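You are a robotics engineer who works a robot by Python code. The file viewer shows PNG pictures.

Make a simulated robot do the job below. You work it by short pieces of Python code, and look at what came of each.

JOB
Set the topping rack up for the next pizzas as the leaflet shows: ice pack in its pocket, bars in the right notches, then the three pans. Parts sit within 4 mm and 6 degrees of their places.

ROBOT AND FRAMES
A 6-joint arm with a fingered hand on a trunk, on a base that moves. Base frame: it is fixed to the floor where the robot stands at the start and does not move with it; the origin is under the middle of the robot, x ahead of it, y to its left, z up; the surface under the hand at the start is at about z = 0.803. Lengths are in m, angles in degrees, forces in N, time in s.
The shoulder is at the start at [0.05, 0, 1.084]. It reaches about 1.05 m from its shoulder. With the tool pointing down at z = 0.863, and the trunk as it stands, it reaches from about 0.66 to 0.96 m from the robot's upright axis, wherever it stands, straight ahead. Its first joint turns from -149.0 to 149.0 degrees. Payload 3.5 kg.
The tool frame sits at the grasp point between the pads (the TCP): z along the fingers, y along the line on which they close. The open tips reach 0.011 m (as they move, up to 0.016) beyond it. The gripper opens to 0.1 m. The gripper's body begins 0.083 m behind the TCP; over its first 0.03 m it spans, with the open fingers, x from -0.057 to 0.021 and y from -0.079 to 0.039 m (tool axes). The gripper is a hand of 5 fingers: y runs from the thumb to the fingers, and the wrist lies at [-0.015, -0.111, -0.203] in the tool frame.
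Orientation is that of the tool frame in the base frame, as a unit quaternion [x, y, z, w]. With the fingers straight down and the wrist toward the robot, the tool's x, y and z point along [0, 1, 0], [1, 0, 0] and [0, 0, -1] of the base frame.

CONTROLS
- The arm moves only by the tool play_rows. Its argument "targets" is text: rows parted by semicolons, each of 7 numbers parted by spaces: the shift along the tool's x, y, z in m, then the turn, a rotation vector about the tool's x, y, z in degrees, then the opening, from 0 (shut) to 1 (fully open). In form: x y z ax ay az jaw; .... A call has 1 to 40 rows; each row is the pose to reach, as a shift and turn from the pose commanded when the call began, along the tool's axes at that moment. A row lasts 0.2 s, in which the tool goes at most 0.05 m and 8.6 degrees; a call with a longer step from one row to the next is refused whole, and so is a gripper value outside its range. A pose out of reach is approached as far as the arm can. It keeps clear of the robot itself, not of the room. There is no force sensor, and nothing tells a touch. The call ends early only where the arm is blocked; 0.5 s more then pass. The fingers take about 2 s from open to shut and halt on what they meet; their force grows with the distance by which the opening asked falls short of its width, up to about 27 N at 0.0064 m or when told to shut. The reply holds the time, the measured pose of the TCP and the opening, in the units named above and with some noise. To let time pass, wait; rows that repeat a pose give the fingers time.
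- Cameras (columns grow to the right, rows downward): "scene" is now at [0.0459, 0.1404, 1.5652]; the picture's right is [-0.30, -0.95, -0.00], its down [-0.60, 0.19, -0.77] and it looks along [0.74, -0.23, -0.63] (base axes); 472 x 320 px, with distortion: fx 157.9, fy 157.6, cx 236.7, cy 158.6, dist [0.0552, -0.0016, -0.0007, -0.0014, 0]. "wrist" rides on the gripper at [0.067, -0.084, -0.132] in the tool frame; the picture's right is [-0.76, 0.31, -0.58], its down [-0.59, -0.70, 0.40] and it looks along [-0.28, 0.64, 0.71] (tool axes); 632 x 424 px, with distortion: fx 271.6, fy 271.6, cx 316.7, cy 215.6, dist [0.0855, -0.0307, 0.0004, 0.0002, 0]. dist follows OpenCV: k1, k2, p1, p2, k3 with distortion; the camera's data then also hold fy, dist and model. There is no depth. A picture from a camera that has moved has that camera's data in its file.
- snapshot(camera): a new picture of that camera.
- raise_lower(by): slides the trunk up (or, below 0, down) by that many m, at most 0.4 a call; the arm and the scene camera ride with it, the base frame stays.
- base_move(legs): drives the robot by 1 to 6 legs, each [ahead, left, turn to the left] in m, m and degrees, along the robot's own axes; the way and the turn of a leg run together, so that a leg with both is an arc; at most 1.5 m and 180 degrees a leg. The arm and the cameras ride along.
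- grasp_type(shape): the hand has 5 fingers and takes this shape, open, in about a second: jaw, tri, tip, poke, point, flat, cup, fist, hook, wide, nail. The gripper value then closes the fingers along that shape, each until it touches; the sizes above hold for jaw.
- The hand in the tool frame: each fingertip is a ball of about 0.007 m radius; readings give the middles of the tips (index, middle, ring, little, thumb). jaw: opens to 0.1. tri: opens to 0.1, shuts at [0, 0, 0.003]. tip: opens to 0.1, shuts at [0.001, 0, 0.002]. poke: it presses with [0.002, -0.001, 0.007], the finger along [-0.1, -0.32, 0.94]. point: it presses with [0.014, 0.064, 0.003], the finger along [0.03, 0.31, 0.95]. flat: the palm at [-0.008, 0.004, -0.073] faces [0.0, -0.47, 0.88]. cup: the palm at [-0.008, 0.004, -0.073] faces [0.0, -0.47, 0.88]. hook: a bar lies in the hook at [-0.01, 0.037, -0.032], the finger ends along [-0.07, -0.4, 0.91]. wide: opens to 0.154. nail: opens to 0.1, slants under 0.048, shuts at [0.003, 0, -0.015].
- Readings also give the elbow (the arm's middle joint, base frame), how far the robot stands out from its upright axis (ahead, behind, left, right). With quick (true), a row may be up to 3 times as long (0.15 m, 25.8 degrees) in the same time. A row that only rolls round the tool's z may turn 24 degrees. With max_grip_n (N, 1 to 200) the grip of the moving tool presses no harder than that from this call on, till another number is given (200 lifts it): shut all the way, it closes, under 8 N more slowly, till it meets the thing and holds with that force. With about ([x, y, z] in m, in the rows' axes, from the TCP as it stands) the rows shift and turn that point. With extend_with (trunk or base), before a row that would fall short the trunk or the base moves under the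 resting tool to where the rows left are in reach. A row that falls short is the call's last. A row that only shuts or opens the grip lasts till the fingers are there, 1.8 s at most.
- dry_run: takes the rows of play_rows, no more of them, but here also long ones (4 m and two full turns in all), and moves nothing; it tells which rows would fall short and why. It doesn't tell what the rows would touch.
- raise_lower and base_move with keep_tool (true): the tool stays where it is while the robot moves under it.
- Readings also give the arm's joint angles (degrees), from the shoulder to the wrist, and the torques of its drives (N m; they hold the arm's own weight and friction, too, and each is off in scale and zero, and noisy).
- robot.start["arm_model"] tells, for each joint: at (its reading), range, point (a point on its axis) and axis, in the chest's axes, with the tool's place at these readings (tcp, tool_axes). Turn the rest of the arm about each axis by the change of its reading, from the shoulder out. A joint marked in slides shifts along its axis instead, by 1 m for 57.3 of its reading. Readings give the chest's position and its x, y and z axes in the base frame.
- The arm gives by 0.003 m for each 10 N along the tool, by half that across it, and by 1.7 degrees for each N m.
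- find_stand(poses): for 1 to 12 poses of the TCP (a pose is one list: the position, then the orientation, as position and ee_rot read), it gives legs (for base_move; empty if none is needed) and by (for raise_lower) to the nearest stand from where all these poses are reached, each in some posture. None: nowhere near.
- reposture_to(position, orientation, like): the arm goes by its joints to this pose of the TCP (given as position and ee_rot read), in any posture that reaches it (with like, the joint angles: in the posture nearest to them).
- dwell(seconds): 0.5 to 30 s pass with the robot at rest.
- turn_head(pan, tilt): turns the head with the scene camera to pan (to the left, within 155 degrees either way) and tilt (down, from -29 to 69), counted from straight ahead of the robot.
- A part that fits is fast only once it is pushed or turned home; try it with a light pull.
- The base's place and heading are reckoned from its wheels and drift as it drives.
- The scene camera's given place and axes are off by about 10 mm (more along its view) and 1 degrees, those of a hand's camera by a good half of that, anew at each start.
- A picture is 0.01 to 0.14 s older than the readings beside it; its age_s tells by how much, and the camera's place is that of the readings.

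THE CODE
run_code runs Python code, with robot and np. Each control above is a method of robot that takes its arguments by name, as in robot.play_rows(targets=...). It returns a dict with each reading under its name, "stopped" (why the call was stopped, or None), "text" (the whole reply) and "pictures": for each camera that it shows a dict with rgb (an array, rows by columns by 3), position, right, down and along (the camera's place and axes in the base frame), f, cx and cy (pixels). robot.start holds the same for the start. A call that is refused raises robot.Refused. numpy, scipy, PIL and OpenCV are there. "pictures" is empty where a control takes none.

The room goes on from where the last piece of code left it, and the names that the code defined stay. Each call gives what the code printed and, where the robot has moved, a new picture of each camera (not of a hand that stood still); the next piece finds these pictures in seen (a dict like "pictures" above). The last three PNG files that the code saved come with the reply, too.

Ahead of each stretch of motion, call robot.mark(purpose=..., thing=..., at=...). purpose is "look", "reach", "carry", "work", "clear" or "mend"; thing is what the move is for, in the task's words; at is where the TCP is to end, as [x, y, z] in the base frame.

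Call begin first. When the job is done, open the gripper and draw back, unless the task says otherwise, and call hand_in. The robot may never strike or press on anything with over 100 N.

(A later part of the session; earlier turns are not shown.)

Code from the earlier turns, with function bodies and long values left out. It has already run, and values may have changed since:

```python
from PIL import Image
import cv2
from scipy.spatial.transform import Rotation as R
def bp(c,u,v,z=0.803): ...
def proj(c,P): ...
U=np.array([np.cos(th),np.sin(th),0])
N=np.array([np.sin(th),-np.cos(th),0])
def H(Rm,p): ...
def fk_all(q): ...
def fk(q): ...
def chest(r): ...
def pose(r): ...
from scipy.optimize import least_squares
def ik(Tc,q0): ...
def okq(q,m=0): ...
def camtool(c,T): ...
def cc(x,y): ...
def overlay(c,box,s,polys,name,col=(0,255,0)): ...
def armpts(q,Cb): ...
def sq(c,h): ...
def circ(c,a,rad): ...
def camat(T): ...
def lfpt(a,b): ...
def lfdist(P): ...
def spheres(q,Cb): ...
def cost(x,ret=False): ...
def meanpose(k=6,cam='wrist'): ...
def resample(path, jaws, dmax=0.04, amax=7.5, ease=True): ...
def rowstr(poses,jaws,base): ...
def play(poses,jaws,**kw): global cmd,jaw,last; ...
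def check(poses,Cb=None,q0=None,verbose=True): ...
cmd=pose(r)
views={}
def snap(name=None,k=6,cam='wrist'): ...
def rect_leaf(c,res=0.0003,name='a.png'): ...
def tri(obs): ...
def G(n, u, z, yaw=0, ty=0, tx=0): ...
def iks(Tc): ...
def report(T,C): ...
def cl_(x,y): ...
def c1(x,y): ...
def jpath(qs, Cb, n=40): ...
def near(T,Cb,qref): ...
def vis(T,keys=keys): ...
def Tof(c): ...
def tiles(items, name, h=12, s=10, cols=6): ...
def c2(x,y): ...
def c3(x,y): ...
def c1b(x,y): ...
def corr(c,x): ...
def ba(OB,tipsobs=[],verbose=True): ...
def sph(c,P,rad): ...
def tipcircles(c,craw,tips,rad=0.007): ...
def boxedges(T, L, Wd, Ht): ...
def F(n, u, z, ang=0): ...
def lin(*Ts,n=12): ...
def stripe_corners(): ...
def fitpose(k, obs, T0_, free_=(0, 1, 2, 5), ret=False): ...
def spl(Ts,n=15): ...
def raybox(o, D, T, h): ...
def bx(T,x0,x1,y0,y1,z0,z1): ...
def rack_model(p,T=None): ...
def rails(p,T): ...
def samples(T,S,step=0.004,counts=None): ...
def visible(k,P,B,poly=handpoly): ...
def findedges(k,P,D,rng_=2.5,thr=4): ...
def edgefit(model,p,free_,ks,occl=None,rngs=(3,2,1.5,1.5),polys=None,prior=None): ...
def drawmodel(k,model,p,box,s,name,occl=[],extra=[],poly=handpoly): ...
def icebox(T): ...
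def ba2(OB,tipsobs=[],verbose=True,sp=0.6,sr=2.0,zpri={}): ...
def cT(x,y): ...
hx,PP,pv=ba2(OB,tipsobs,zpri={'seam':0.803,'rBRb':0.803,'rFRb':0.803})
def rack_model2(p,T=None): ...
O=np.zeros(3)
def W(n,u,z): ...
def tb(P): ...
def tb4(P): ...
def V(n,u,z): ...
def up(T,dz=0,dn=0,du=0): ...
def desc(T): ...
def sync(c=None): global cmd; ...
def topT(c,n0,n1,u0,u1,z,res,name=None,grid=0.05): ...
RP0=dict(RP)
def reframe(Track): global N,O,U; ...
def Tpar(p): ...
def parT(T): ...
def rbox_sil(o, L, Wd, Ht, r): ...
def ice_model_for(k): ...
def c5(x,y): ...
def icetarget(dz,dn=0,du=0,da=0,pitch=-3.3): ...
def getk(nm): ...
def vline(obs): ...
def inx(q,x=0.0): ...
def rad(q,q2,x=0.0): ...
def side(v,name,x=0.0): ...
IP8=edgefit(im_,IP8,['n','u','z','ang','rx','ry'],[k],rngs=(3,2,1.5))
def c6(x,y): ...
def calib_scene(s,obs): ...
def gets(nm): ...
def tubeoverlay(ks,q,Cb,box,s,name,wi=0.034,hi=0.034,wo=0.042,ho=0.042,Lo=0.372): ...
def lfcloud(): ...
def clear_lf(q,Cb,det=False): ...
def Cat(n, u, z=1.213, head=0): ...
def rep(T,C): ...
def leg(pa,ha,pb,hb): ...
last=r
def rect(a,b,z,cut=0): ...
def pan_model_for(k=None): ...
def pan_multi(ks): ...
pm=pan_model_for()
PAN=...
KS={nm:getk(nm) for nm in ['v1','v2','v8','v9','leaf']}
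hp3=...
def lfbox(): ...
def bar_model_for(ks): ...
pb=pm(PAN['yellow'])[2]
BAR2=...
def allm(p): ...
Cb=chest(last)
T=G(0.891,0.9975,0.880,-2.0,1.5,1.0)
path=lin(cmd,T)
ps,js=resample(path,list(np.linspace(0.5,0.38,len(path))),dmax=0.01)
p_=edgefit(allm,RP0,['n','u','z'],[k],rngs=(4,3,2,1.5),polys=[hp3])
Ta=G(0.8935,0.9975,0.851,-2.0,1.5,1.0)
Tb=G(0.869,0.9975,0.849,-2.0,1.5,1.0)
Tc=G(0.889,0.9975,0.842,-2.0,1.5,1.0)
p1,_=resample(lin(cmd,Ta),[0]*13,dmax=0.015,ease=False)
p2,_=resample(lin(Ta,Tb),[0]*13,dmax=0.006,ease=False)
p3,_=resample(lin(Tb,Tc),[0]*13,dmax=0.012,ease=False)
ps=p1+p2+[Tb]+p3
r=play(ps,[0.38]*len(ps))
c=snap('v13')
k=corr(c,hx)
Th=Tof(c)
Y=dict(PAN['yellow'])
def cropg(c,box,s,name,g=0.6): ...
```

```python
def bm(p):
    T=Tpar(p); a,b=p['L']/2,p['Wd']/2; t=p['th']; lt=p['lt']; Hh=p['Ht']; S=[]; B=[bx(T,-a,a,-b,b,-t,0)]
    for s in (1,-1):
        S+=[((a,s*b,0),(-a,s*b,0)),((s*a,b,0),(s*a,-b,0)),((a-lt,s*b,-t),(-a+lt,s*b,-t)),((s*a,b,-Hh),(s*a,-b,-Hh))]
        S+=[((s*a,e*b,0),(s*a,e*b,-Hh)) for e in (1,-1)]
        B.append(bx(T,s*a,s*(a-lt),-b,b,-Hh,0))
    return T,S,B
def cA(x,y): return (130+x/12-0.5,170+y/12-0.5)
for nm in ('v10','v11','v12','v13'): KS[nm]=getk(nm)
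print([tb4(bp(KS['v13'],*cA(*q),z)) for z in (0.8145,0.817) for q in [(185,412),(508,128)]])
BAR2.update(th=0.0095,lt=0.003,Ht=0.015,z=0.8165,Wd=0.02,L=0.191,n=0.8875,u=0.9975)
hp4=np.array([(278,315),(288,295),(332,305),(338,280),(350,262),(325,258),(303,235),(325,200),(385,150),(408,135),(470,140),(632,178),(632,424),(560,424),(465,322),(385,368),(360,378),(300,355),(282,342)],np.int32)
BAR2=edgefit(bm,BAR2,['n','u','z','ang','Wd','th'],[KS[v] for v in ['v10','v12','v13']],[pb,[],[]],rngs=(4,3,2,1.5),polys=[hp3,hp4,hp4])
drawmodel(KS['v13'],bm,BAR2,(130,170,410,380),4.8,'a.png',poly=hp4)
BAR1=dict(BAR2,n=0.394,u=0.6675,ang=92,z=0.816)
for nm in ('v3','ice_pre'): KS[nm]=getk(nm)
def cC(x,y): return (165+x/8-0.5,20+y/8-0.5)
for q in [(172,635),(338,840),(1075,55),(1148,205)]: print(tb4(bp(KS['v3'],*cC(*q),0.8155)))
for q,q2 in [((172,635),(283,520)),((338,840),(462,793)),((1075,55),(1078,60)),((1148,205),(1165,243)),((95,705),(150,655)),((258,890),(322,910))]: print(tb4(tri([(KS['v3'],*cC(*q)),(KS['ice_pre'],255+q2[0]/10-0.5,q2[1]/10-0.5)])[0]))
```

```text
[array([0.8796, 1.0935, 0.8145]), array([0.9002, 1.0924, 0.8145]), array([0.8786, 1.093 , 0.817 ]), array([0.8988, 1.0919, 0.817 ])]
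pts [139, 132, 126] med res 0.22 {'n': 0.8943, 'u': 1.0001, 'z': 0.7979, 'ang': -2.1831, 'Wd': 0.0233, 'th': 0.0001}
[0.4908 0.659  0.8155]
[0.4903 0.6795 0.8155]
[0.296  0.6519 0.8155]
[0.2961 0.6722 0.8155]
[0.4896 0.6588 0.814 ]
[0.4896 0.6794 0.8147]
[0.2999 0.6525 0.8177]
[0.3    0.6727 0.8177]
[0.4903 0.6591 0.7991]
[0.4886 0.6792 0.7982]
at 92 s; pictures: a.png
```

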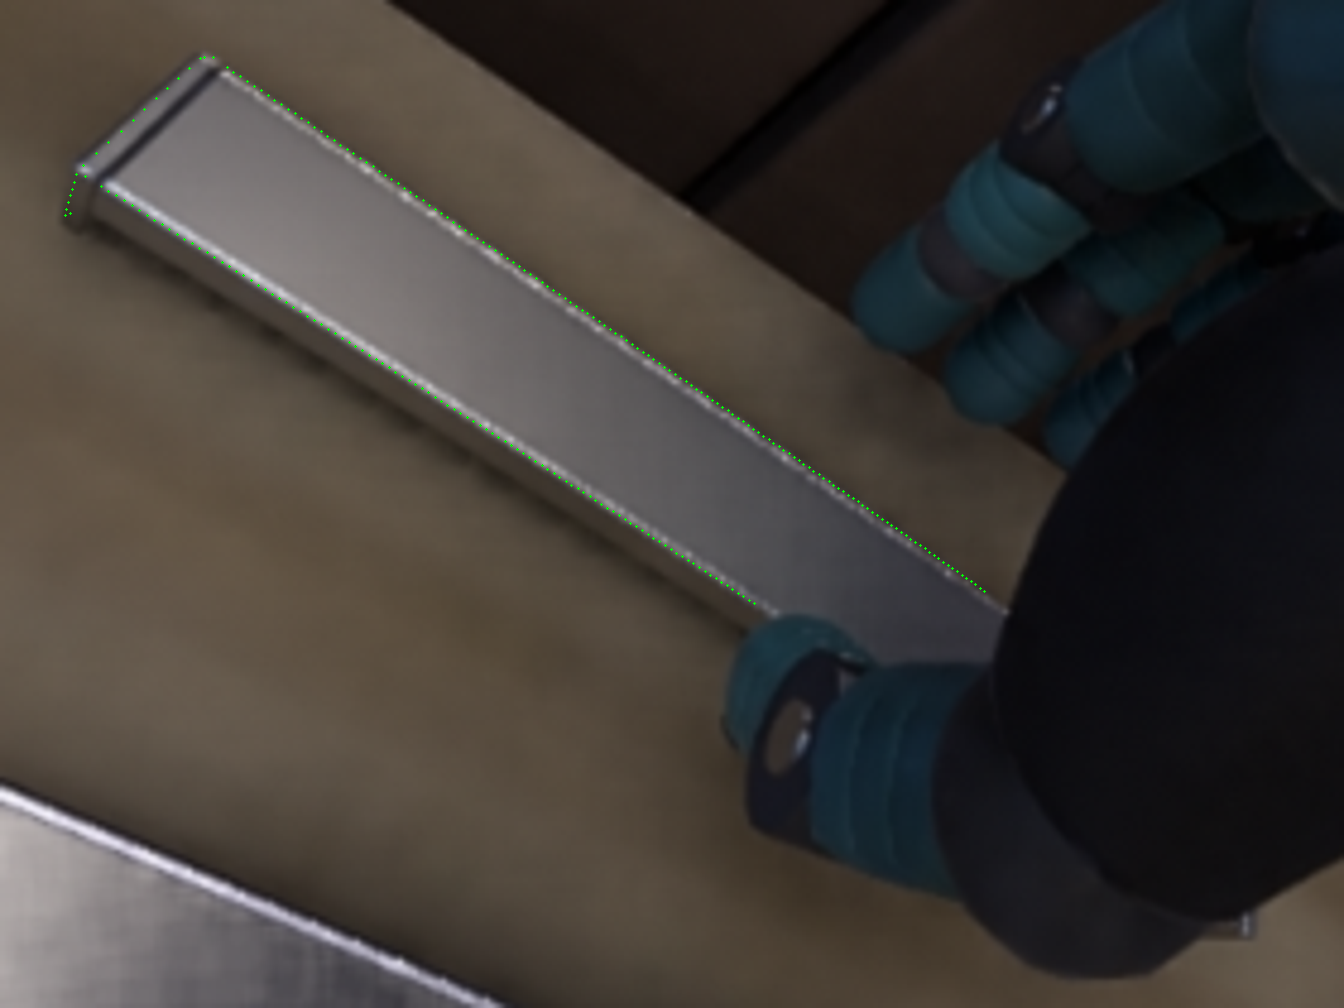

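```python
BAR=dict(L=0.192,Wd=0.0203,th=0.0095,lt=0.003,Ht=0.0155,rx=0,ry=0)
a,b=BAR['L']/2,BAR['Wd']/2
obs=[([a,b,0],cA(185,412)),([a,-b,0],cA(508,128)),([a,b,-0.0155],cA(160,575)),([-a,b,-0.0155],(130+1254/4.8-0.5,170+936/4.8-0.5)),([-a,b,0],(130+1252/4.8-0.5,170+908/4.8-0.5))]
for fr in [(0,1,5),(0,1,2,5)]:
    T,e=fitpose(KS['v13'],obs[:4],F(0.888,0.997,0.8165,-2),fr); print(desc(T),e)
T,e=fitpose(KS['v13'],obs[:4],F(0.888,0.997,0.8165,-2),(0,1,5)); BAR2=dict(BAR,**parT(T))
sync(c)
Tb2=G(BAR2['n']+0.0005,BAR2['u']+0.002,0.8150,BAR2['ang'],1.5,0.7)
robot.mark(purpose='reach',thing='rear bar',at=Tb2[:3,3].tolist())
ps,_=resample(lin(cmd,Tb2),[0]*13,dmax=0.012); check(ps)
r=play(ps,[0.38]*len(ps)); print(r['fingertips'],r['joint torques'])
c=snap('v14'); c['frame']=(O.copy(),N.copy(),U.copy()); k=corr(c,hx); Th=Tof(c); print(tb4(Th[:3,3]),[tb4((Th@np.r_[t,1])[:3]) for t in r['fingertips']])
drawmodel(k,bm,BAR2,(130,130,430,380),4.5,'a.png',poly=hp4,extra=tipcircles(k,c,r['fingertips']))
```

```text
n,u,z [0.8867 0.9955 0.8165] ang -0.99 zaxis(n,u) [0. 0.] 3.40224737184445
n,u,z [0.8848 0.9948 0.8245] ang -0.15 zaxis(n,u) [0. 0.] 0.691557481988151
sync mm [-0.4  0.6 -1. ] deg 0.29
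rows 4 min leaflet clear 0.013 at 3 qmin [ -0.2  72.4   0.    9.    0.4 -38.4   0.5] qmax [ -0.   74.3   0.    9.2   1.3 -36.    1.9] max step [0.1 0.8 0.  0.1 0.4 1.  0.6]
t 93.0 tcp [0.889 0.999 0.818] err mm [1.9 1.7 2.9] deg [ 0.2 -0.  -0.3] gap 0.037 q [-0.1, 72.5, 0.0, 9.3, 1.2, -36.1, 1.0] stopped None
[[0.0061, 0.026, 0.0042], [-0.0108, 0.0266, 0.0035], [-0.0264, 0.0263, 0.001], [-0.043, 0.0274, -0.0123], [0.0006, -0.0268, 0.0036]] [-0.84, 17.2, -0.66, -10.76, -0.21, 0.72, 0.22]
[0.8883 0.9967 0.8157] [array([0.9144, 1.0023, 0.8114]), array([0.9146, 0.9853, 0.8116]), array([0.9139, 0.9697, 0.8136]), array([0.9147, 0.9526, 0.8264]), array([0.8615, 0.998 , 0.8124])]
at 93 s; pictures: scene, wrist, a.png
```

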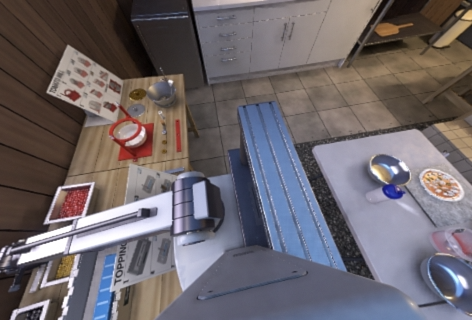

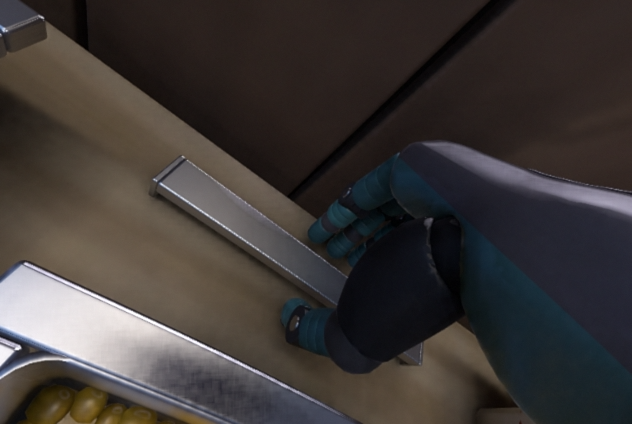

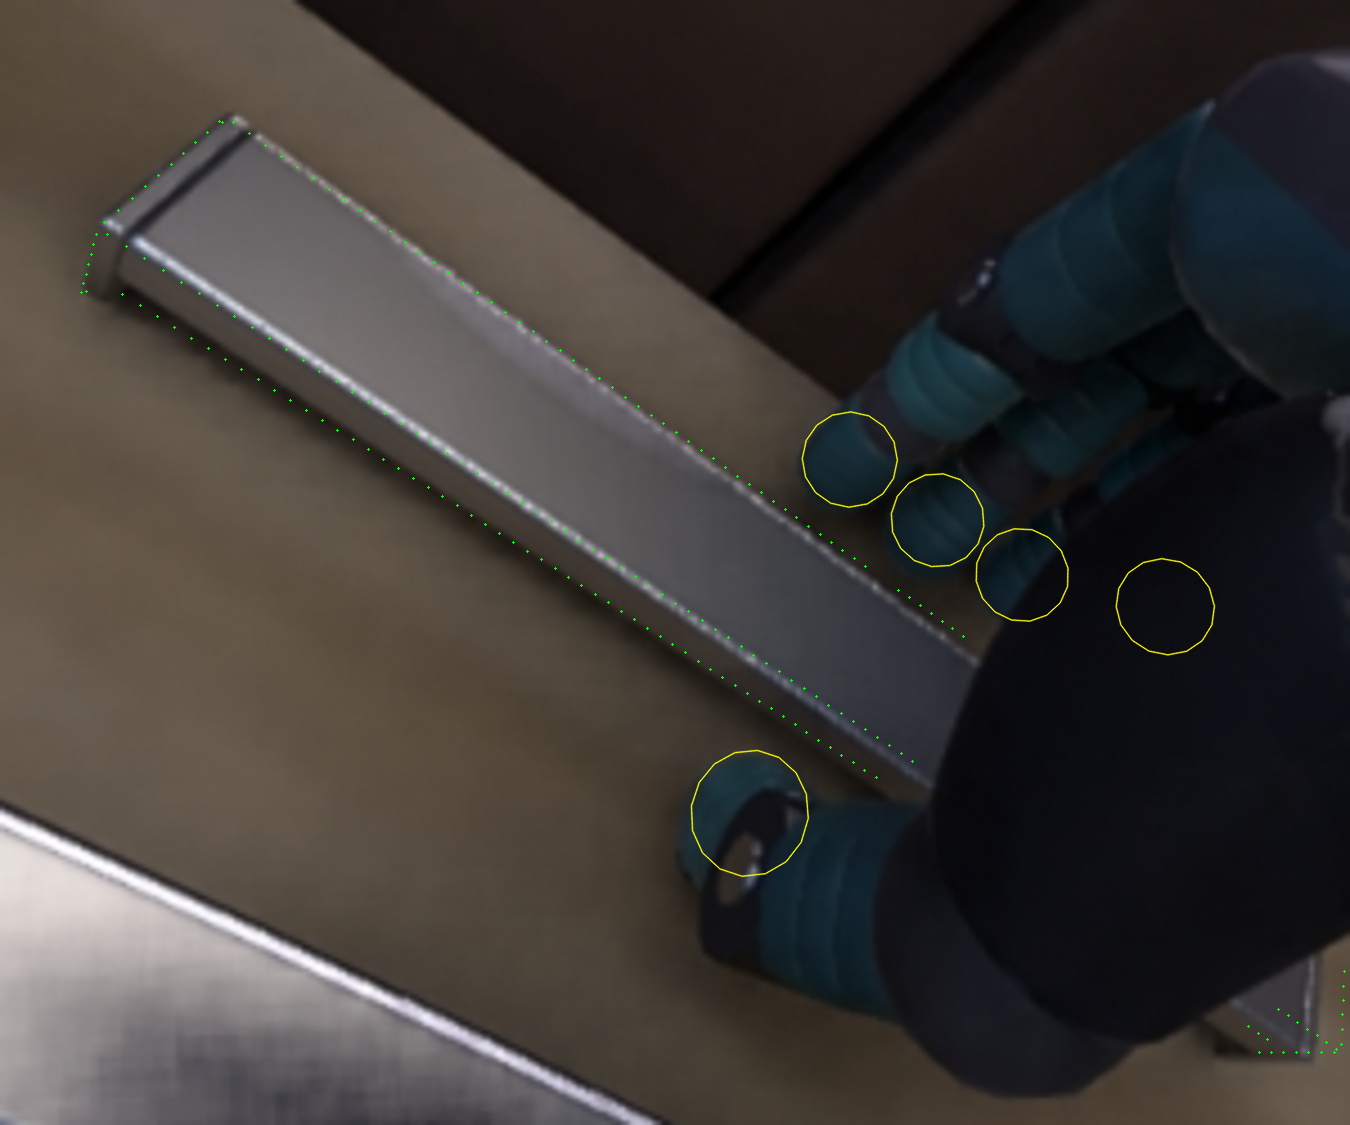

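```python
r=play([cmd.copy()],[0.0],max_grip_n=8); print(r['fingertips'],r['joint torques'])
if 0.015<r['finger_gap']<0.024:
    robot.mark(purpose='carry',thing='rear bar',at=W(0.612,1.228,0.892).tolist())
    ps=[up(cmd,dz,dn) for dz,dn in [(0.006,0),(0.016,-0.001),(0.03,-0.002),(0.05,-0.003),(0.07,-0.004),(0.082,-0.006)]]
    r=play(ps,[0]*len(ps)); print(r['fingertips'])
c=snap('v15'); c['frame']=(O.copy(),N.copy(),U.copy()); k=corr(c,hx); Th=Tof(c)
cropg(c,(130,130,450,390),4.2,'a.png',0.7)
```

```text
t 94.3 tcp [0.889 0.999 0.818] err mm [1.8 1.8 3.2] deg [ 0.1 -0.1 -0.2] gap 0.017 q [-0.1, 72.5, 0.0, 9.3, 1.2, -36.1, 1.0] stopped None
[[0.0058, 0.0151, 0.0033], [-0.0113, 0.0128, 0.0042], [-0.0273, 0.0107, 0.0012], [-0.0431, 0.0092, -0.0123], [0.0004, -0.0199, 0.003]] [-0.93, 16.67, -0.35, -10.12, -0.05, 0.82, 0.11]
t 96.0 tcp [0.883 0.998 0.898] err mm [1.4 0.2 1. ] deg [ 0.1 -0.1 -0.3] gap 0.0177 q [-0.1, 79.6, 0.0, 7.9, 1.0, -43.1, 1.3] stopped None
[[0.0042, 0.014, 0.003], [-0.0116, 0.013, 0.0031], [-0.028, 0.0095, -0.0001], [-0.0432, 0.0098, -0.0112], [0.0009, -0.0181, 0.0037]]
at 96 s; pictures: scene, wrist, a.png
```

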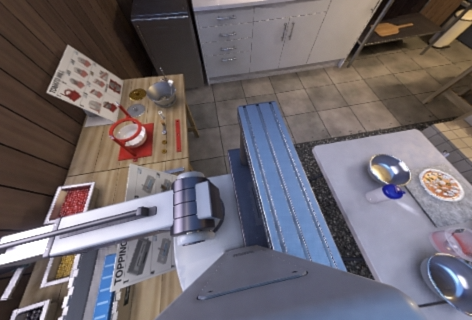

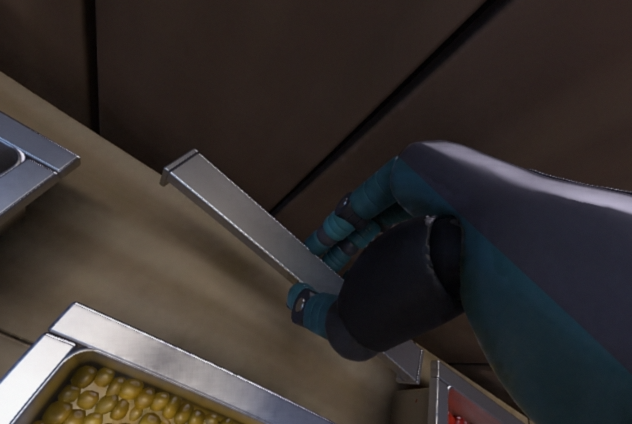

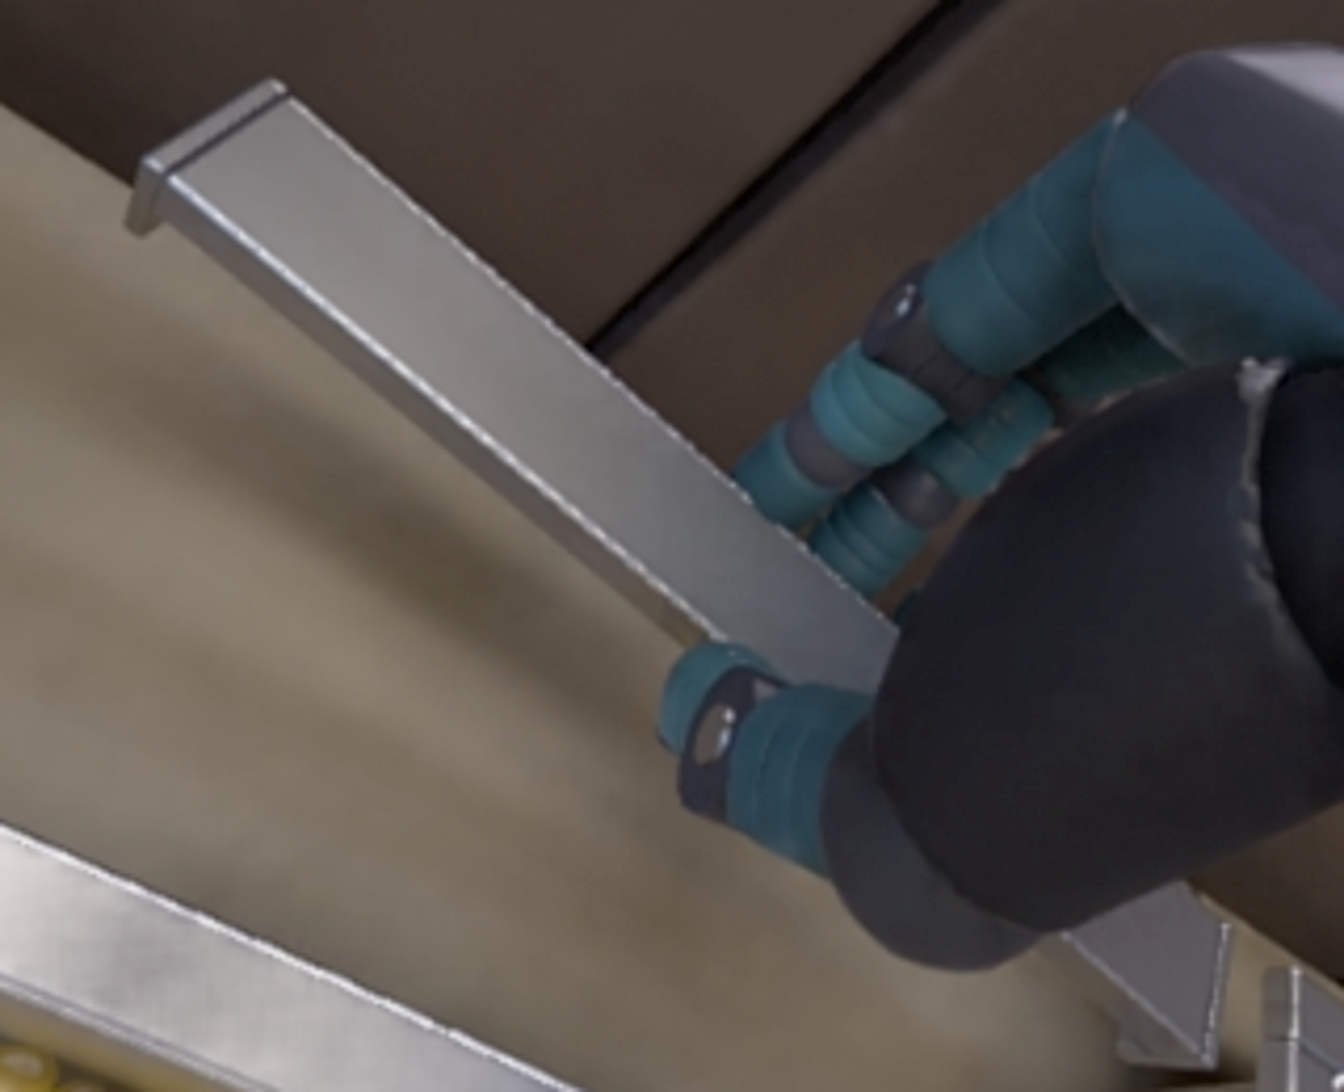

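```python
def cB(x,y): return (130+x/4.2-0.5,130+y/4.2-0.5)
obs=[([a,b,0],cB(140,157)),([a,-b,0],cB(274,76)),([a,b,-0.0155],cB(124,226)),([-a,b,0],cB(1215,1067)),([-a,-b,0],cB(1232,925)),([-a,b,-0.0155],cB(1122,1065))]
T,e=fitpose(k,obs,F(0.88,0.998,0.9,-8),range(6)); print(desc(T),e)
def bsil_for(k):
    # outline and the bright bevel lines are unreliable, so only true silhouette edges are used
    def m(p):
        T=Tpar(p); o=(np.linalg.inv(T)@np.r_[k['position'],1])[:3]; a,b=p['L']/2,p['Wd']/2; r_=0.0008
        S=[s for s in rbox_sil(o,p['L']-2*p['lt'],p['Wd'],p['th'],r_) if abs(s[0][0]-s[1][0])>0.05]; B=[bx(T,-a+p['lt'],a-p['lt'],-b,b,-p['th'],0)]
        for sg in (1,-1):
            sh_=np.array([sg*(a-p['lt']/2),0,0])
            for A_,B_ in rbox_sil(o-sh_,p['lt'],p['Wd'],p['Ht'],r_):
                if A_[0]*sg>0 and B_[0]*sg>0: S.append((A_+sh_,B_+sh_))
            B.append(bx(T,sg*a,sg*(a-p['lt']),-b,b,-p['Ht'],0))
        return T,S,B
    return m
hp5=np.array([(283,300),(292,280),(330,288),(338,278),(318,258),(301,243),(325,205),(385,150),(408,135),(470,140),(632,178),(632,424),(560,424),(465,322),(415,345),(380,358),(360,366),(300,340),(287,325)],np.int32)
BH=dict(BAR,**parT(T)); bs=bsil_for(k)
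BH=edgefit(bs,BH,['n','u','z','ang','rx','ry','th'],[k],rngs=(2,1.5,1.2),polys=[hp5])
drawmodel(k,bs,BH,(130,130,450,390),4.2,'a.png',poly=hp5)
BAR_T=np.linalg.inv(Tof(c))@Tpar(BH); print(BAR_T.round(4))
print([ (np.linalg.inv(BAR_T)@np.r_[t,1])[:3].round(4) for t in last['fingertips']])
def bartarget(du,dz,ang,dn=0,rp=None):
    rp=rp or RP0; Tr=F(rp['n'],rp['u'],rp['z'],rp['ang'])
    return Tr@H(R.from_euler('z',ang,degrees=True).as_matrix(),[du,-dn,dz])@np.linalg.inv(BAR_T)
for ang in (90,-90):
    Tt=bartarget(0.081,0,ang); print(ang,tb(Tt[:3,3]),rep(Tt,Cb),near(Tt,Cb,last['joint angles']).round(0),'cam',tb(camat(Tt)['position']))
```

```text
n,u,z [0.8788 0.9974 0.8964] ang -7.67 zaxis(n,u) [ 0.4 -1.4] 0.9756041532545504
pts [55] med res 0.16 {'n': 0.8769, 'u': 0.9956, 'z': 0.899, 'ang': -6.1267, 'rx': 2.3105, 'ry': -4.2072, 'th': 0.0086}
[[ 9.956e-01  8.250e-02 -4.380e-02 -2.800e-03]
 [ 8.370e-02 -9.962e-01  2.500e-02 -4.800e-03]
 [-4.150e-02 -2.850e-02 -9.987e-01 -8.000e-04]
 [ 0.000e+00  0.000e+00  0.000e+00  1.000e+00]]
[array([ 0.0083, -0.0183, -0.0036]), array([-0.0075, -0.0186, -0.0031]), array([-0.024 , -0.0164,  0.0007]), array([-0.0386, -0.0176,  0.0125]), array([ 0.0023,  0.0134, -0.005 ])]
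90 [0.609 1.232 0.893] 0.026(s1,p-70) [-17.  76.   0.   1.  40. -70. -91.] cam [0.544 1.139 1.02 ]
-90 [0.615 1.223 0.893] 0.034(s5,p-102) [ -40.   78.    0.    5.  -30. -102.  124.] cam [0.68  1.316 1.02 ]
at 96 s; pictures: a.png
```

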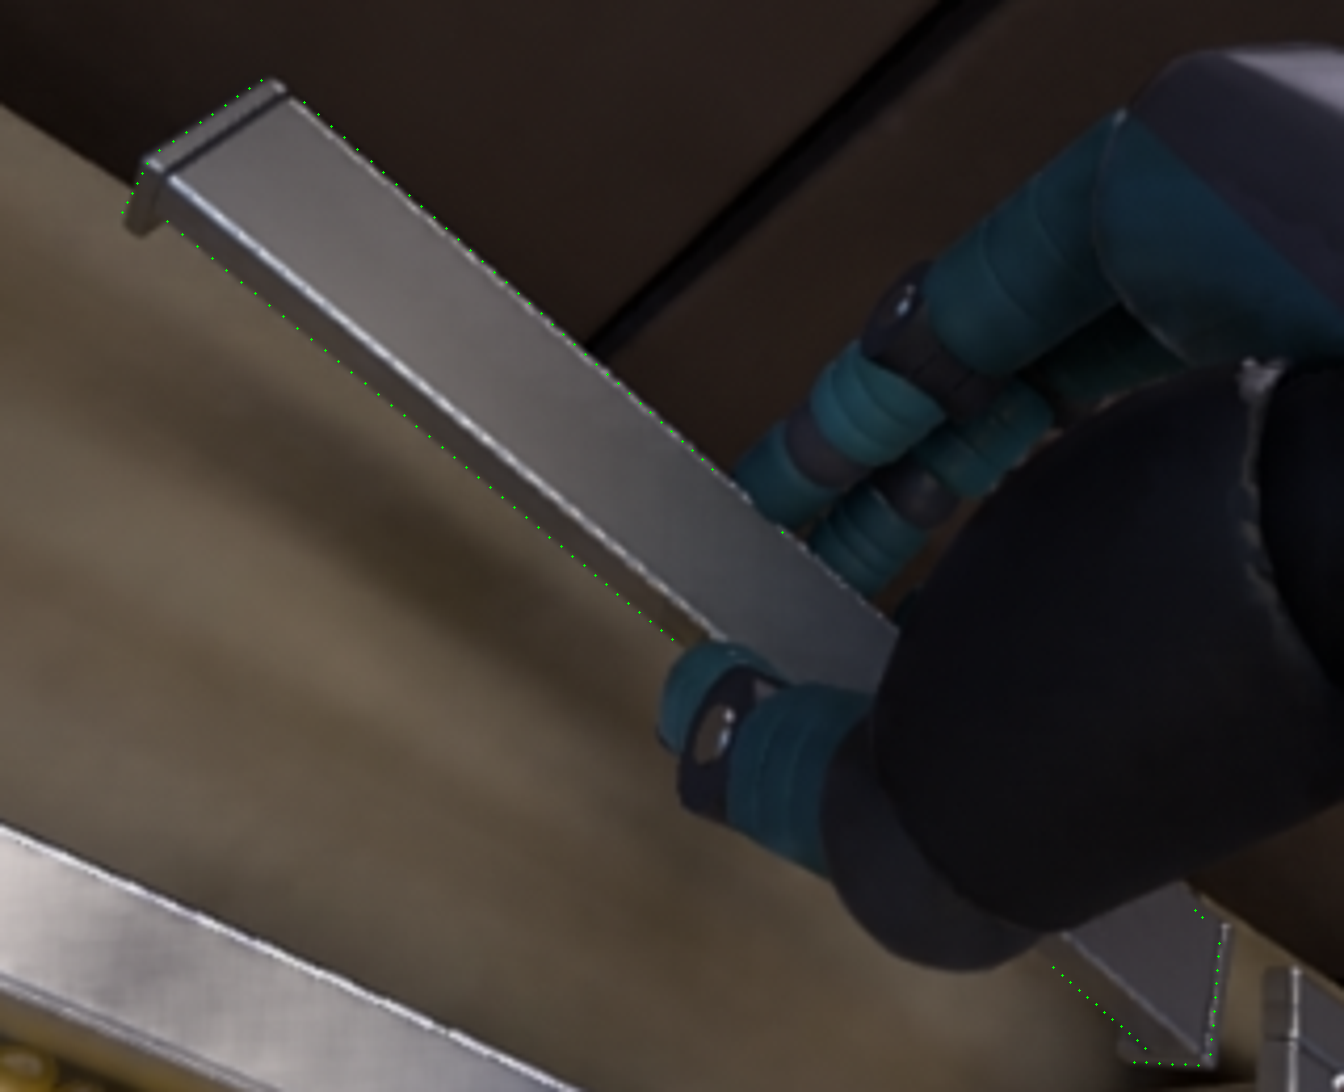

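```python
k14=getk('v14')
def cD(x,y): return (130+x/4.5-0.5,130+y/4.5-0.5)
cropg(views['v14'],(140,145,200,205),10,'a.png'); cropg(views['v14'],(385,330,435,375),10,'b.png'); 
A1=np.array(Image.open('a.png')); B1=np.array(Image.open('b.png'))
cropg(views['v15'],(150,140,210,200),10,'a.png'); cropg(views['v15'],(380,345,430,390),10,'b.png')
A2=np.array(Image.open('a.png')); B2=np.array(Image.open('b.png'))
M=np.zeros((1200,1100,3),'u1'); M[:600,:600]=A1; M[:450,600:]=B1; M[600:,:600]=A2; M[600:1050,600:]=B2; Image.fromarray(M).save('a.png')
import os; os.remove('b.png')
```

```text
at 96 s; pictures: a.png
```

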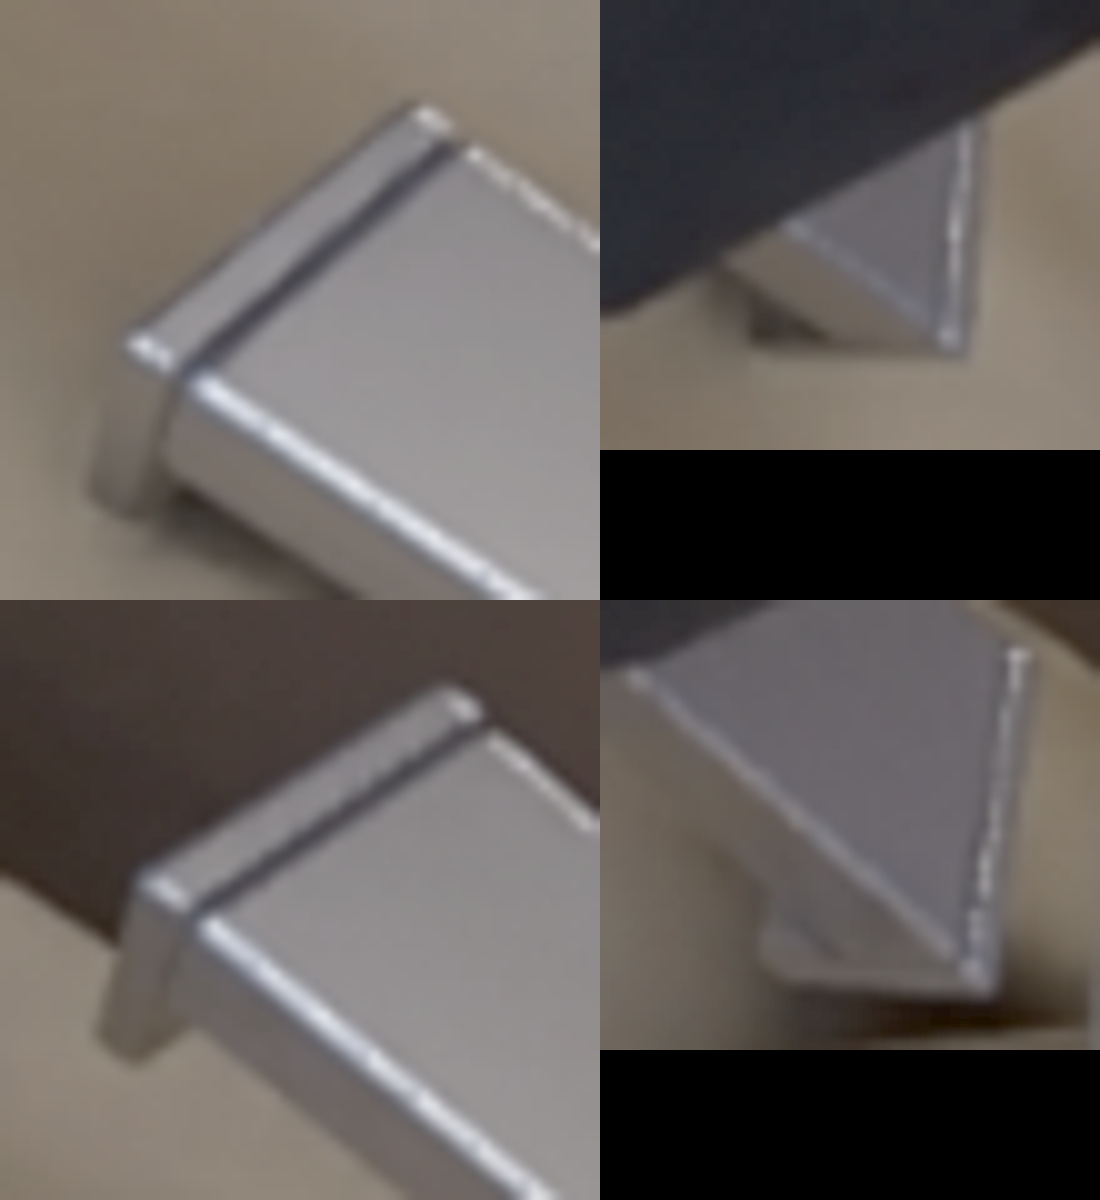

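```python
def z10(x0,y0,x,y): return (x0+x/10-0.5,y0+y/10-0.5)
def barfeat(xh,yh,Ht): return dict(nf=[xh,yh,-0.0004],nb=[xh,-yh,-0.0004],ff=[-xh,yh,-0.0004],fb=[-xh,-yh,-0.0004],nl=[xh,yh,-Ht],fl=[-xh,yh,-Ht])
o14=dict(nf=z10(140,145,148,349),nb=z10(140,145,431,116),ff=z10(385,330,348,337),nl=z10(140,145,118,517),fl=z10(385,330,152,342))
def f(x):
    T=F(x[0],x[1],0.8165,x[2]); ft_=barfeat(*x[3:]); return np.concatenate([proj(k14,(T@np.r_[ft_[a],1])[:3])[0]-o14[a] for a in o14])
s=least_squares(f,[0.887,0.997,-2,0.0945,0.0098,0.0155],x_scale=[.01,.01,1,.01,.01,.01]); print(s.x.round(4),s.fun.round(2)); BF=barfeat(*s.x[3:]); XH,YH,HT=s.x[3:]
def fitbar(k,Th,ob,tips,T0_,sy=0.0006):
    tips=np.array(tips)
    def mk(x): return T0_@H(R.from_rotvec(x[3:]).as_matrix(),x[:3])
    def f(x):
        T=mk(x); res=[(proj(k,(T@np.r_[BF[a],1])[:3])[0]-ob[a])/0.3 for a in ob]
        if tips is not None and len(tips):
            L=(np.linalg.inv(T)@Th@np.c_[tips,np.ones(5)].T).T[:,:3]
            res.append([((L[0,1]+L[1,1])/2+L[4,1]-0.0008)/2/sy])
        return np.concatenate(res)
    s=least_squares(f,np.zeros(6),x_scale=0.01); T=mk(s.x); cov=np.linalg.inv(s.jac.T@s.jac)
    print(desc(T),'res',s.fun.round(1),'sd mm/deg',(np.sqrt(np.diag(cov))*[1e3,1e3,1e3,57,57,57]).round(2))
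    if len(tips): print('tips in bar',(np.linalg.inv(T)@Th@np.c_[tips,np.ones(5)].T).T[:,:3].round(4).tolist())
    return T
o15=dict(nf=z10(150,140,166,287),nb=z10(150,140,462,107),ff=z10(380,345,375,370),fb=z10(380,345,418,57),nl=z10(150,140,130,462),fl=z10(380,345,165,368))
T=fitbar(k,Tof(c),o15,last['fingertips'],Tpar(BH),sy=1); T=fitbar(k,Tof(c),o15,last['fingertips'],Tpar(BH))
BAR_T=np.linalg.inv(Tof(c))@T
for ang in (90,-90):
    Tt=bartarget(0.081,0,ang); print(ang,tb(Tt[:3,3]),rep(Tt,Cb),near(Tt,Cb,last['joint angles']).round(0),'cam',tb(camat(Tt)['position']))
```

```text
[ 0.8858  0.9983 -2.3601  0.0923  0.0099  0.0167] [ 0.59  0.39  0.16  0.19  0.29  0.22 -0.82 -0.58 -0.27 -0.28]
n,u,z [0.8787 1.0008 0.898 ] ang -9.23 zaxis(n,u) [0.7 1.2] res [ 1.9  1.1 -0.7  1.3 -0.8  1.1  0.8 -1.  -1.6 -2.5  0.4 -0.3 -0. ] sd mm/deg [0.33 0.24 0.36 0.45 0.4  0.25]
tips in bar [[0.0043, -0.0167, -0.0025], [-0.0115, -0.0179, -0.0034], [-0.0284, -0.0167, -0.0011], [-0.044, -0.0191, 0.0091], [-0.0033, 0.0146, -0.0035]]
n,u,z [0.8789 1.001  0.8977] ang -9.41 zaxis(n,u) [0.8 1.5] res [ 1.9  0.8 -0.9  1.7 -1.   0.9  0.9 -1.2 -1.1 -2.6  0.4 -0.2 -2.7] sd mm/deg [0.33 0.22 0.34 0.45 0.39 0.25]
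tips in bar [[0.004, -0.0166, -0.0022], [-0.0117, -0.0178, -0.0032], [-0.0286, -0.0166, -0.001], [-0.0442, -0.019, 0.0092], [-0.0036, 0.0148, -0.0032]]
90 [0.614 1.231 0.894] 0.032(s2,p-77) [-16.  77.   0.   2.  38. -77. -89.] cam [0.567 1.139 1.029]
-90 [0.61  1.224 0.894] 0.034(s4,p-97) [-41.  78.   0.   4. -32. -97. 126.] cam [0.657 1.316 1.029]
at 96 s; pictures: none, as the robot has not moved
```

```python
sc_=0.094/XH; BF=barfeat(XH*sc_,YH*sc_,HT*sc_); BAR.update(L=0.191,Wd=0.0204,Ht=0.0165,th=0.009)
T=fitbar(k,Tof(c),o15,last['fingertips'],T,sy=1); BAR_T=np.linalg.inv(Tof(c))@T
sync(c)
Tt=bartarget(0.0812,0.024,90)
path=spl([cmd,G(0.85,1.01,0.935,6,0,0),G(0.74,1.11,0.955,48,0,0),up(Tt,0.025,0.015,-0.012),Tt]); ps,js=resample(path,[0]*len(path),dmax=0.035,amax=7); qs=check(ps)
r=play(ps,js); print(r['fingertips'])
c=snap('v16'); c['frame']=(O.copy(),N.copy(),U.copy()); k=corr(c,hx); Th=Tof(c)
Tb=Th@BAR_T; ocb=[bx(Tb,-0.098,0.098,-0.012,0.012,-0.018,0.002)]
RPa=edgefit(rack_model,RP0,['n','u','z','ang'],[k],[ocb+[icebox(Tpar(IP8))]],rngs=(4,3,2,1.5),polys=[hp5])
drawmodel(k,rack_model,RPa,(0,0,480,424),2.8,'a.png',ocb,poly=hp5,extra=[(Tb@np.r_[v,1])[:3] for v in BF.values()])
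```

```text
n,u,z [0.8801 0.9997 0.8956] ang -9.24 zaxis(n,u) [0.7 1.2] res [ 1.9  1.1 -0.7  1.3 -0.8  1.1  0.8 -1.  -1.6 -2.5  0.3 -0.3 -0. ] sd mm/deg [0.38 0.21 0.34 0.45 0.41 0.25]
tips in bar [[0.0051, -0.0152, -0.0001], [-0.0107, -0.0163, -0.001], [-0.0276, -0.0151, 0.0013], [-0.0432, -0.0175, 0.0115], [-0.0025, 0.0162, -0.001]]
sync mm [0.5 0.7 1.2] deg 0.63
rows 17 min leaflet clear 0.048 at 16 qmin [-16.4  79.8   0.    1.8   2.4 -81.  -87.6] qmax [ -0.1  83.8   0.    7.   38.  -44.   -1.8] max step [2.  1.8 0.  1.4 5.2 3.3 8.7]
t 100.5 tcp [0.613 1.228 0.92 ] err mm [ 0.2 -1.4 -0.1] deg [-0.2 -0.   0.2] gap 0.013 q [-16.3, 79.7, 0.0, 2.1, 37.7, -79.4, -87.7] stopped None
[[0.0066, 0.0129, 0.0029], [-0.0115, 0.0135, 0.0037], [-0.0272, 0.0115, 0.0009], [-0.0432, 0.0098, -0.0112], [-0.0015, -0.0191, 0.0033]]
pts [219] med res 0.24 {'n': 0.6108, 'u': 1.1472, 'z': 0.893, 'ang': -0.0762}
at 101 s; pictures: scene, wrist, a.png
```

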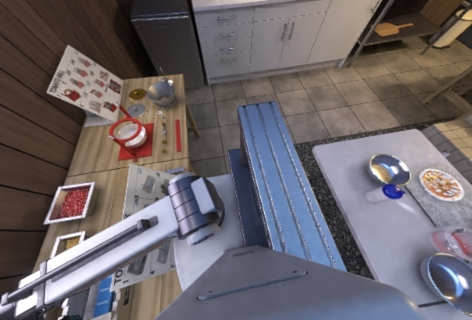

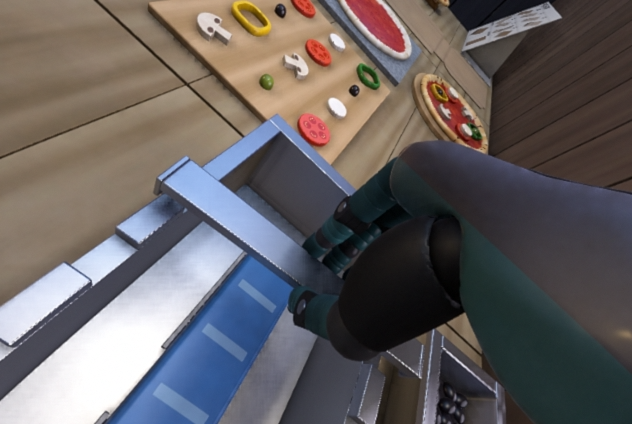

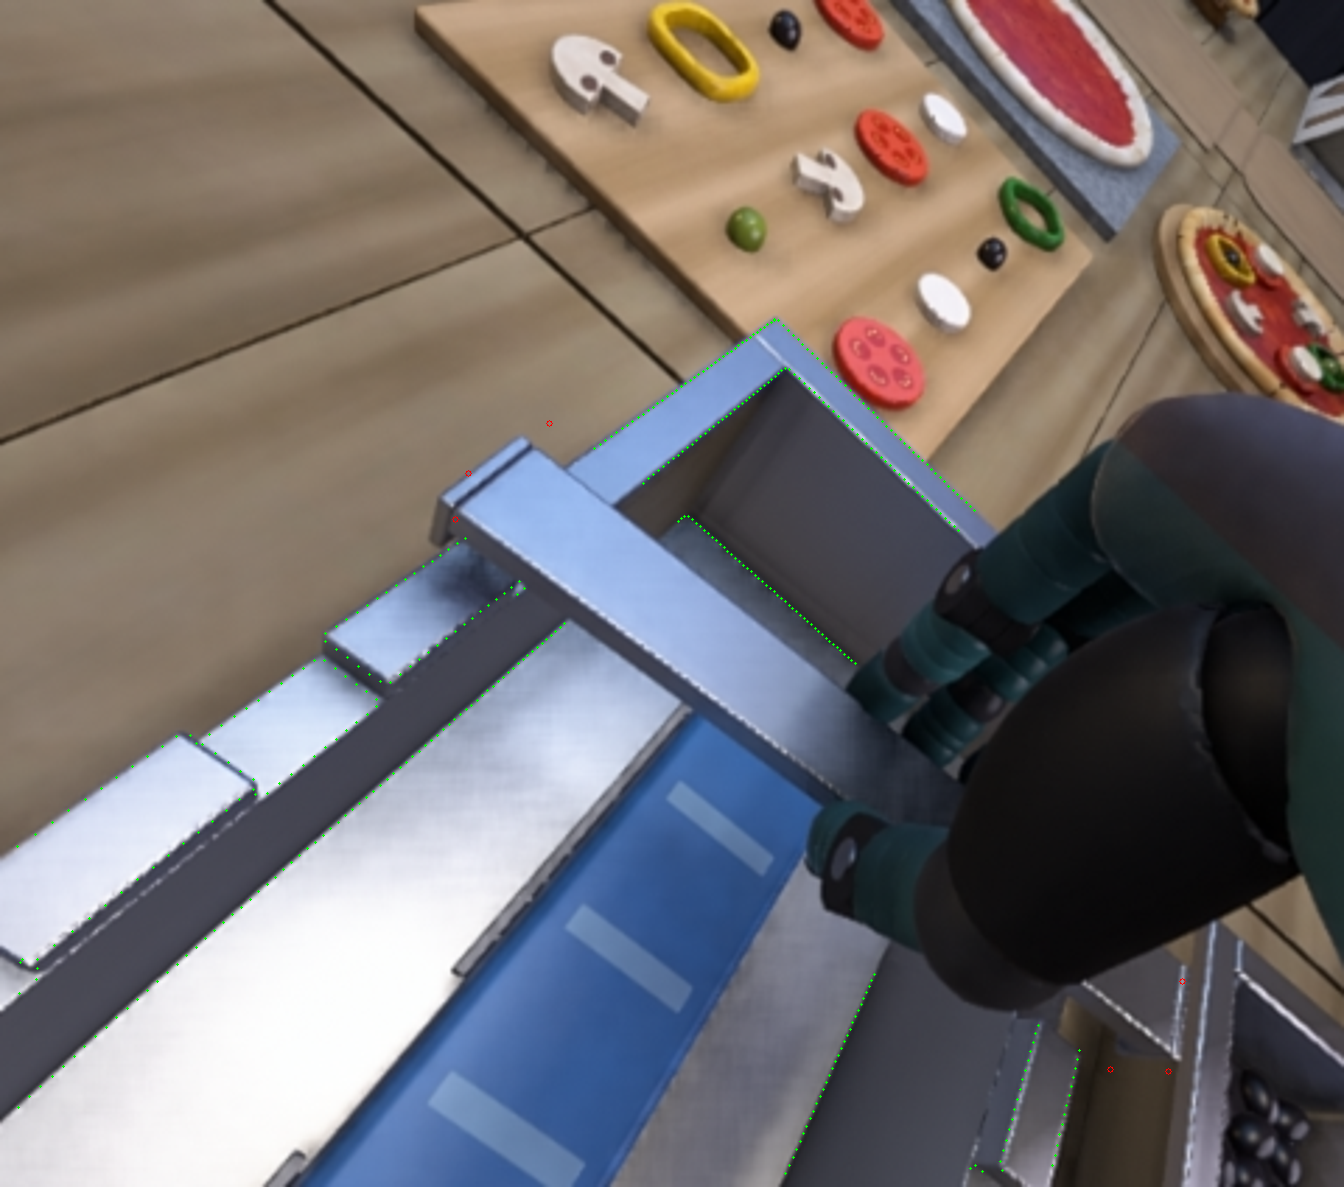

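```python
def ends(c,b1=(140,145),b2=(380,335),name='a.png',g=0.6,extra=None,k=None):
    ims=[]
    for b_ in (b1,b2):
        box=(b_[0],b_[1],b_[0]+65,b_[1]+65); im=np.array(Image.fromarray(c['rgb']).crop(box).resize((650,650),Image.BICUBIC)); im=(255*(im/255.)**g).astype('u1')
        if extra:
            for P in extra:
                q=(proj(k,np.array(P))+0.5-box[:2])*10
                if len(q)==1: cv2.circle(im,(int(q[0,0]),int(q[0,1])),4,(255,0,0),1)
                else: cv2.polylines(im,[np.round(q).astype(np.int32)],False,(0,255,0),1,cv2.LINE_AA)
        ims.append(im)
    Image.fromarray(np.hstack(ims)).save(name)
ends(c,g=0.8)
```

```text
at 101 s; pictures: a.png
```

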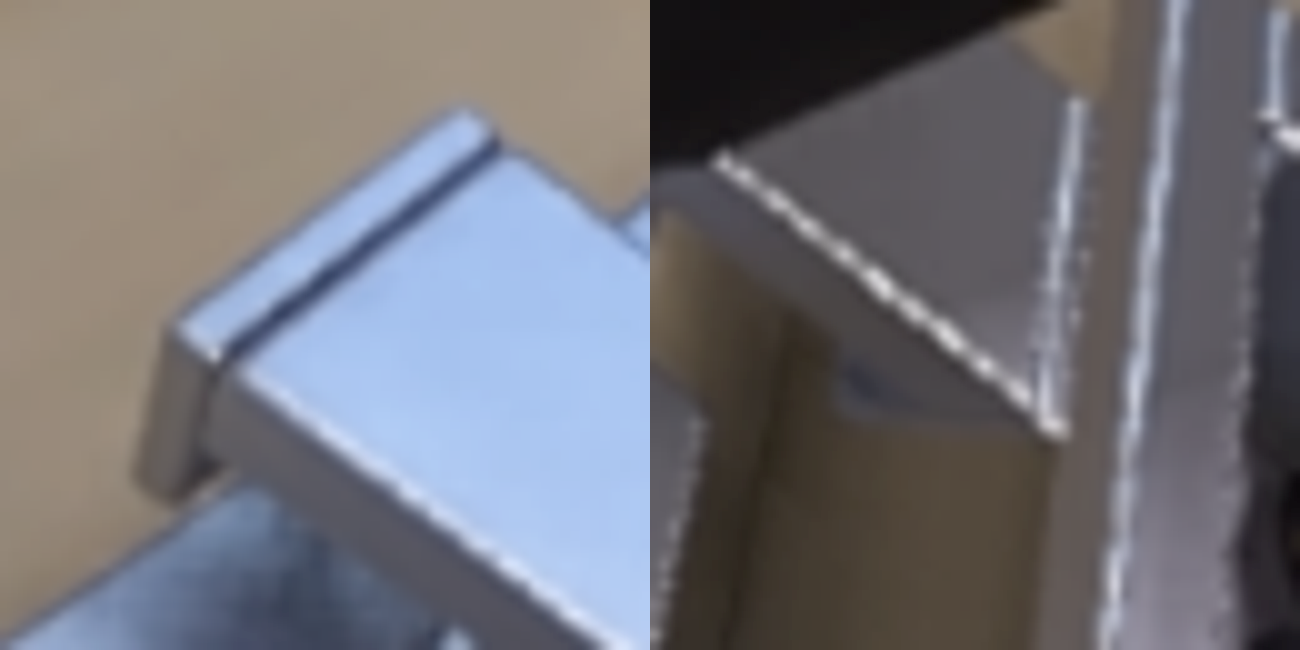

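```python
o16=dict(nf=z10(140,145,196,340),nb=z10(140,145,480,124),ff=z10(380,335,405,428),fb=z10(380,335,432,100),nl=z10(140,145,160,493),fl=z10(380,335,188,408))
T=fitbar(k,Th,o16,last['fingertips'],Tb,sy=1); T2=fitbar(k,Th,o16,last['fingertips'],Tb,sy=0.0004)
Tr=rack_model(RPa)[0]
def barrel(T,Tr):
    M=np.linalg.inv(Tr)@T; print('ends in rack (du,-dn,dz) mm',[((M@[s*0.0925,0,0,1])[:3]*1000).round(1).tolist() for s in (1,-1)])
barrel(T,Tr); barrel(T2,Tr)
```

```text
n,u,z [0.6137 1.2234 0.9168] ang 93.44 zaxis(n,u) [ 0.7 -1.3] res [-0.4 -0.1  1.2 -0.4 -2.7 -1.8  1.5  0.7 -0.8  0.6  1.5  1.1 -0. ] sd mm/deg [0.34 0.2  0.36 0.45 0.38 0.21]
tips in bar [[0.0079, -0.0158, -0.0007], [-0.0101, -0.0178, -0.0024], [-0.026, -0.017, -0.0003], [-0.0426, -0.0169, 0.011], [-0.0026, 0.0155, -0.0007]]
n,u,z [0.6134 1.2236 0.9164] ang 93.24 zaxis(n,u) [ 0.3 -1.2] res [-0.3 -0.5  1.   0.1 -2.9 -2.1  1.4  0.4 -0.2  0.4  1.6  1.2 -2.1] sd mm/deg [0.32 0.18 0.33 0.45 0.35 0.2 ]
tips in bar [[0.0076, -0.0156, -0.0003], [-0.0103, -0.0176, -0.0021], [-0.0262, -0.0169, -0.0001], [-0.0429, -0.0168, 0.0112], [-0.0029, 0.0157, -0.0004]]
ends in rack (du,-dn,dz) mm [[70.5, 89.5, 24.7], [81.8, -95.1, 22.8]]
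ends in rack (du,-dn,dz) mm [[71.0, 89.9, 23.8], [81.7, -94.8, 23.0]]
at 101 s; pictures: none, as the robot has not moved
```

```python
def moveobj(Tobj,Tgoal,via=None,dmax=0.01,amax=2.5,jw=0.0):
    Tn=Tgoal@np.linalg.inv(Tobj)@cmd; pts=[cmd]+([up(Tn,via)] if via else [])+[Tn]
    ps,_=resample(lin(*pts),[0]*(12*len(pts)-11),dmax=dmax,amax=amax); check(ps); return play(ps,[jw]*len(ps))
def bargoal(Tr,du,dz,ang=90,dn=0): return Tr@H(R.from_euler('z',ang,degrees=True).as_matrix(),[du,-dn,dz])
Tm=H(R.from_matrix([T[:3,:3],T2[:3,:3]]).mean().as_matrix(),(T[:3,3]+T2[:3,3])/2); BAR_T=np.linalg.inv(Th)@Tm
r=moveobj(Tm,bargoal(Tr,0.0812,0.0125)); print(r['fingertips'])
c=snap('v17'); c['frame']=(O.copy(),N.copy(),U.copy()); k=corr(c,hx); Th=Tof(c)
Tb=Th@BAR_T; ocb=[bx(Tb,-0.098,0.098,-0.012,0.012,-0.018,0.002)]
RPa=edgefit(rack_model,RPa,['n','u','z','ang'],[k],[ocb+[icebox(Tpar(IP8))]],rngs=(3,2,1.5),polys=[hp5]); Tr=rack_model(RPa)[0]; barrel(Tb,Tr)
def notchlines(Tr,du,w=0.0112):
    out=[]
    for s in (1,-1):
        for y in (0.0908,0.0776): out.append([(Tr@[x,s*y,z,1])[:3] for x,z in [(du+w+0.012,0),(du+w,0),(du+w,-0.009),(du-w,-0.009),(du-w,0),(du-w-0.012,0)]])
    return out
ends(c,(135,145),(365,335),g=0.8,extra=[(Tb@np.r_[v,1])[:3] for v in BF.values()]+notchlines(Tr,0.0812),k=k)
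ends(c,(135,145),(365,335),g=0.8,name='b.png')
```

```text
rows 3 min leaflet clear 0.041 at 2 qmin [-17.5  78.7   0.    1.7  36.9 -78.1 -86.8] qmax [-16.7  79.5   0.    1.9  37.7 -75.4 -84.6] max step [0.6 0.6 0.  0.2 0.6 1.9 1.5]
t 101.4 tcp [0.611 1.231 0.908] err mm [ 0.6 -3.7 -0.9] deg [-0.4 -0.2  0.5] gap 0.013 q [-17.3, 78.7, 0.0, 1.8, 36.5, -75.7, -85.0] stopped None
[[0.0066, 0.0129, 0.0029], [-0.0115, 0.0135, 0.0037], [-0.0272, 0.0115, 0.0009], [-0.0432, 0.0098, -0.0112], [-0.0015, -0.0191, 0.0033]]
pts [214] med res 0.25 {'n': 0.6113, 'u': 1.1473, 'z': 0.8941, 'ang': -0.0278}
ends in rack (du,-dn,dz) mm [[80.5, 92.4, 11.8], [81.5, -92.6, 12.7]]
at 101 s; pictures: scene, wrist, a.png, b.png
```

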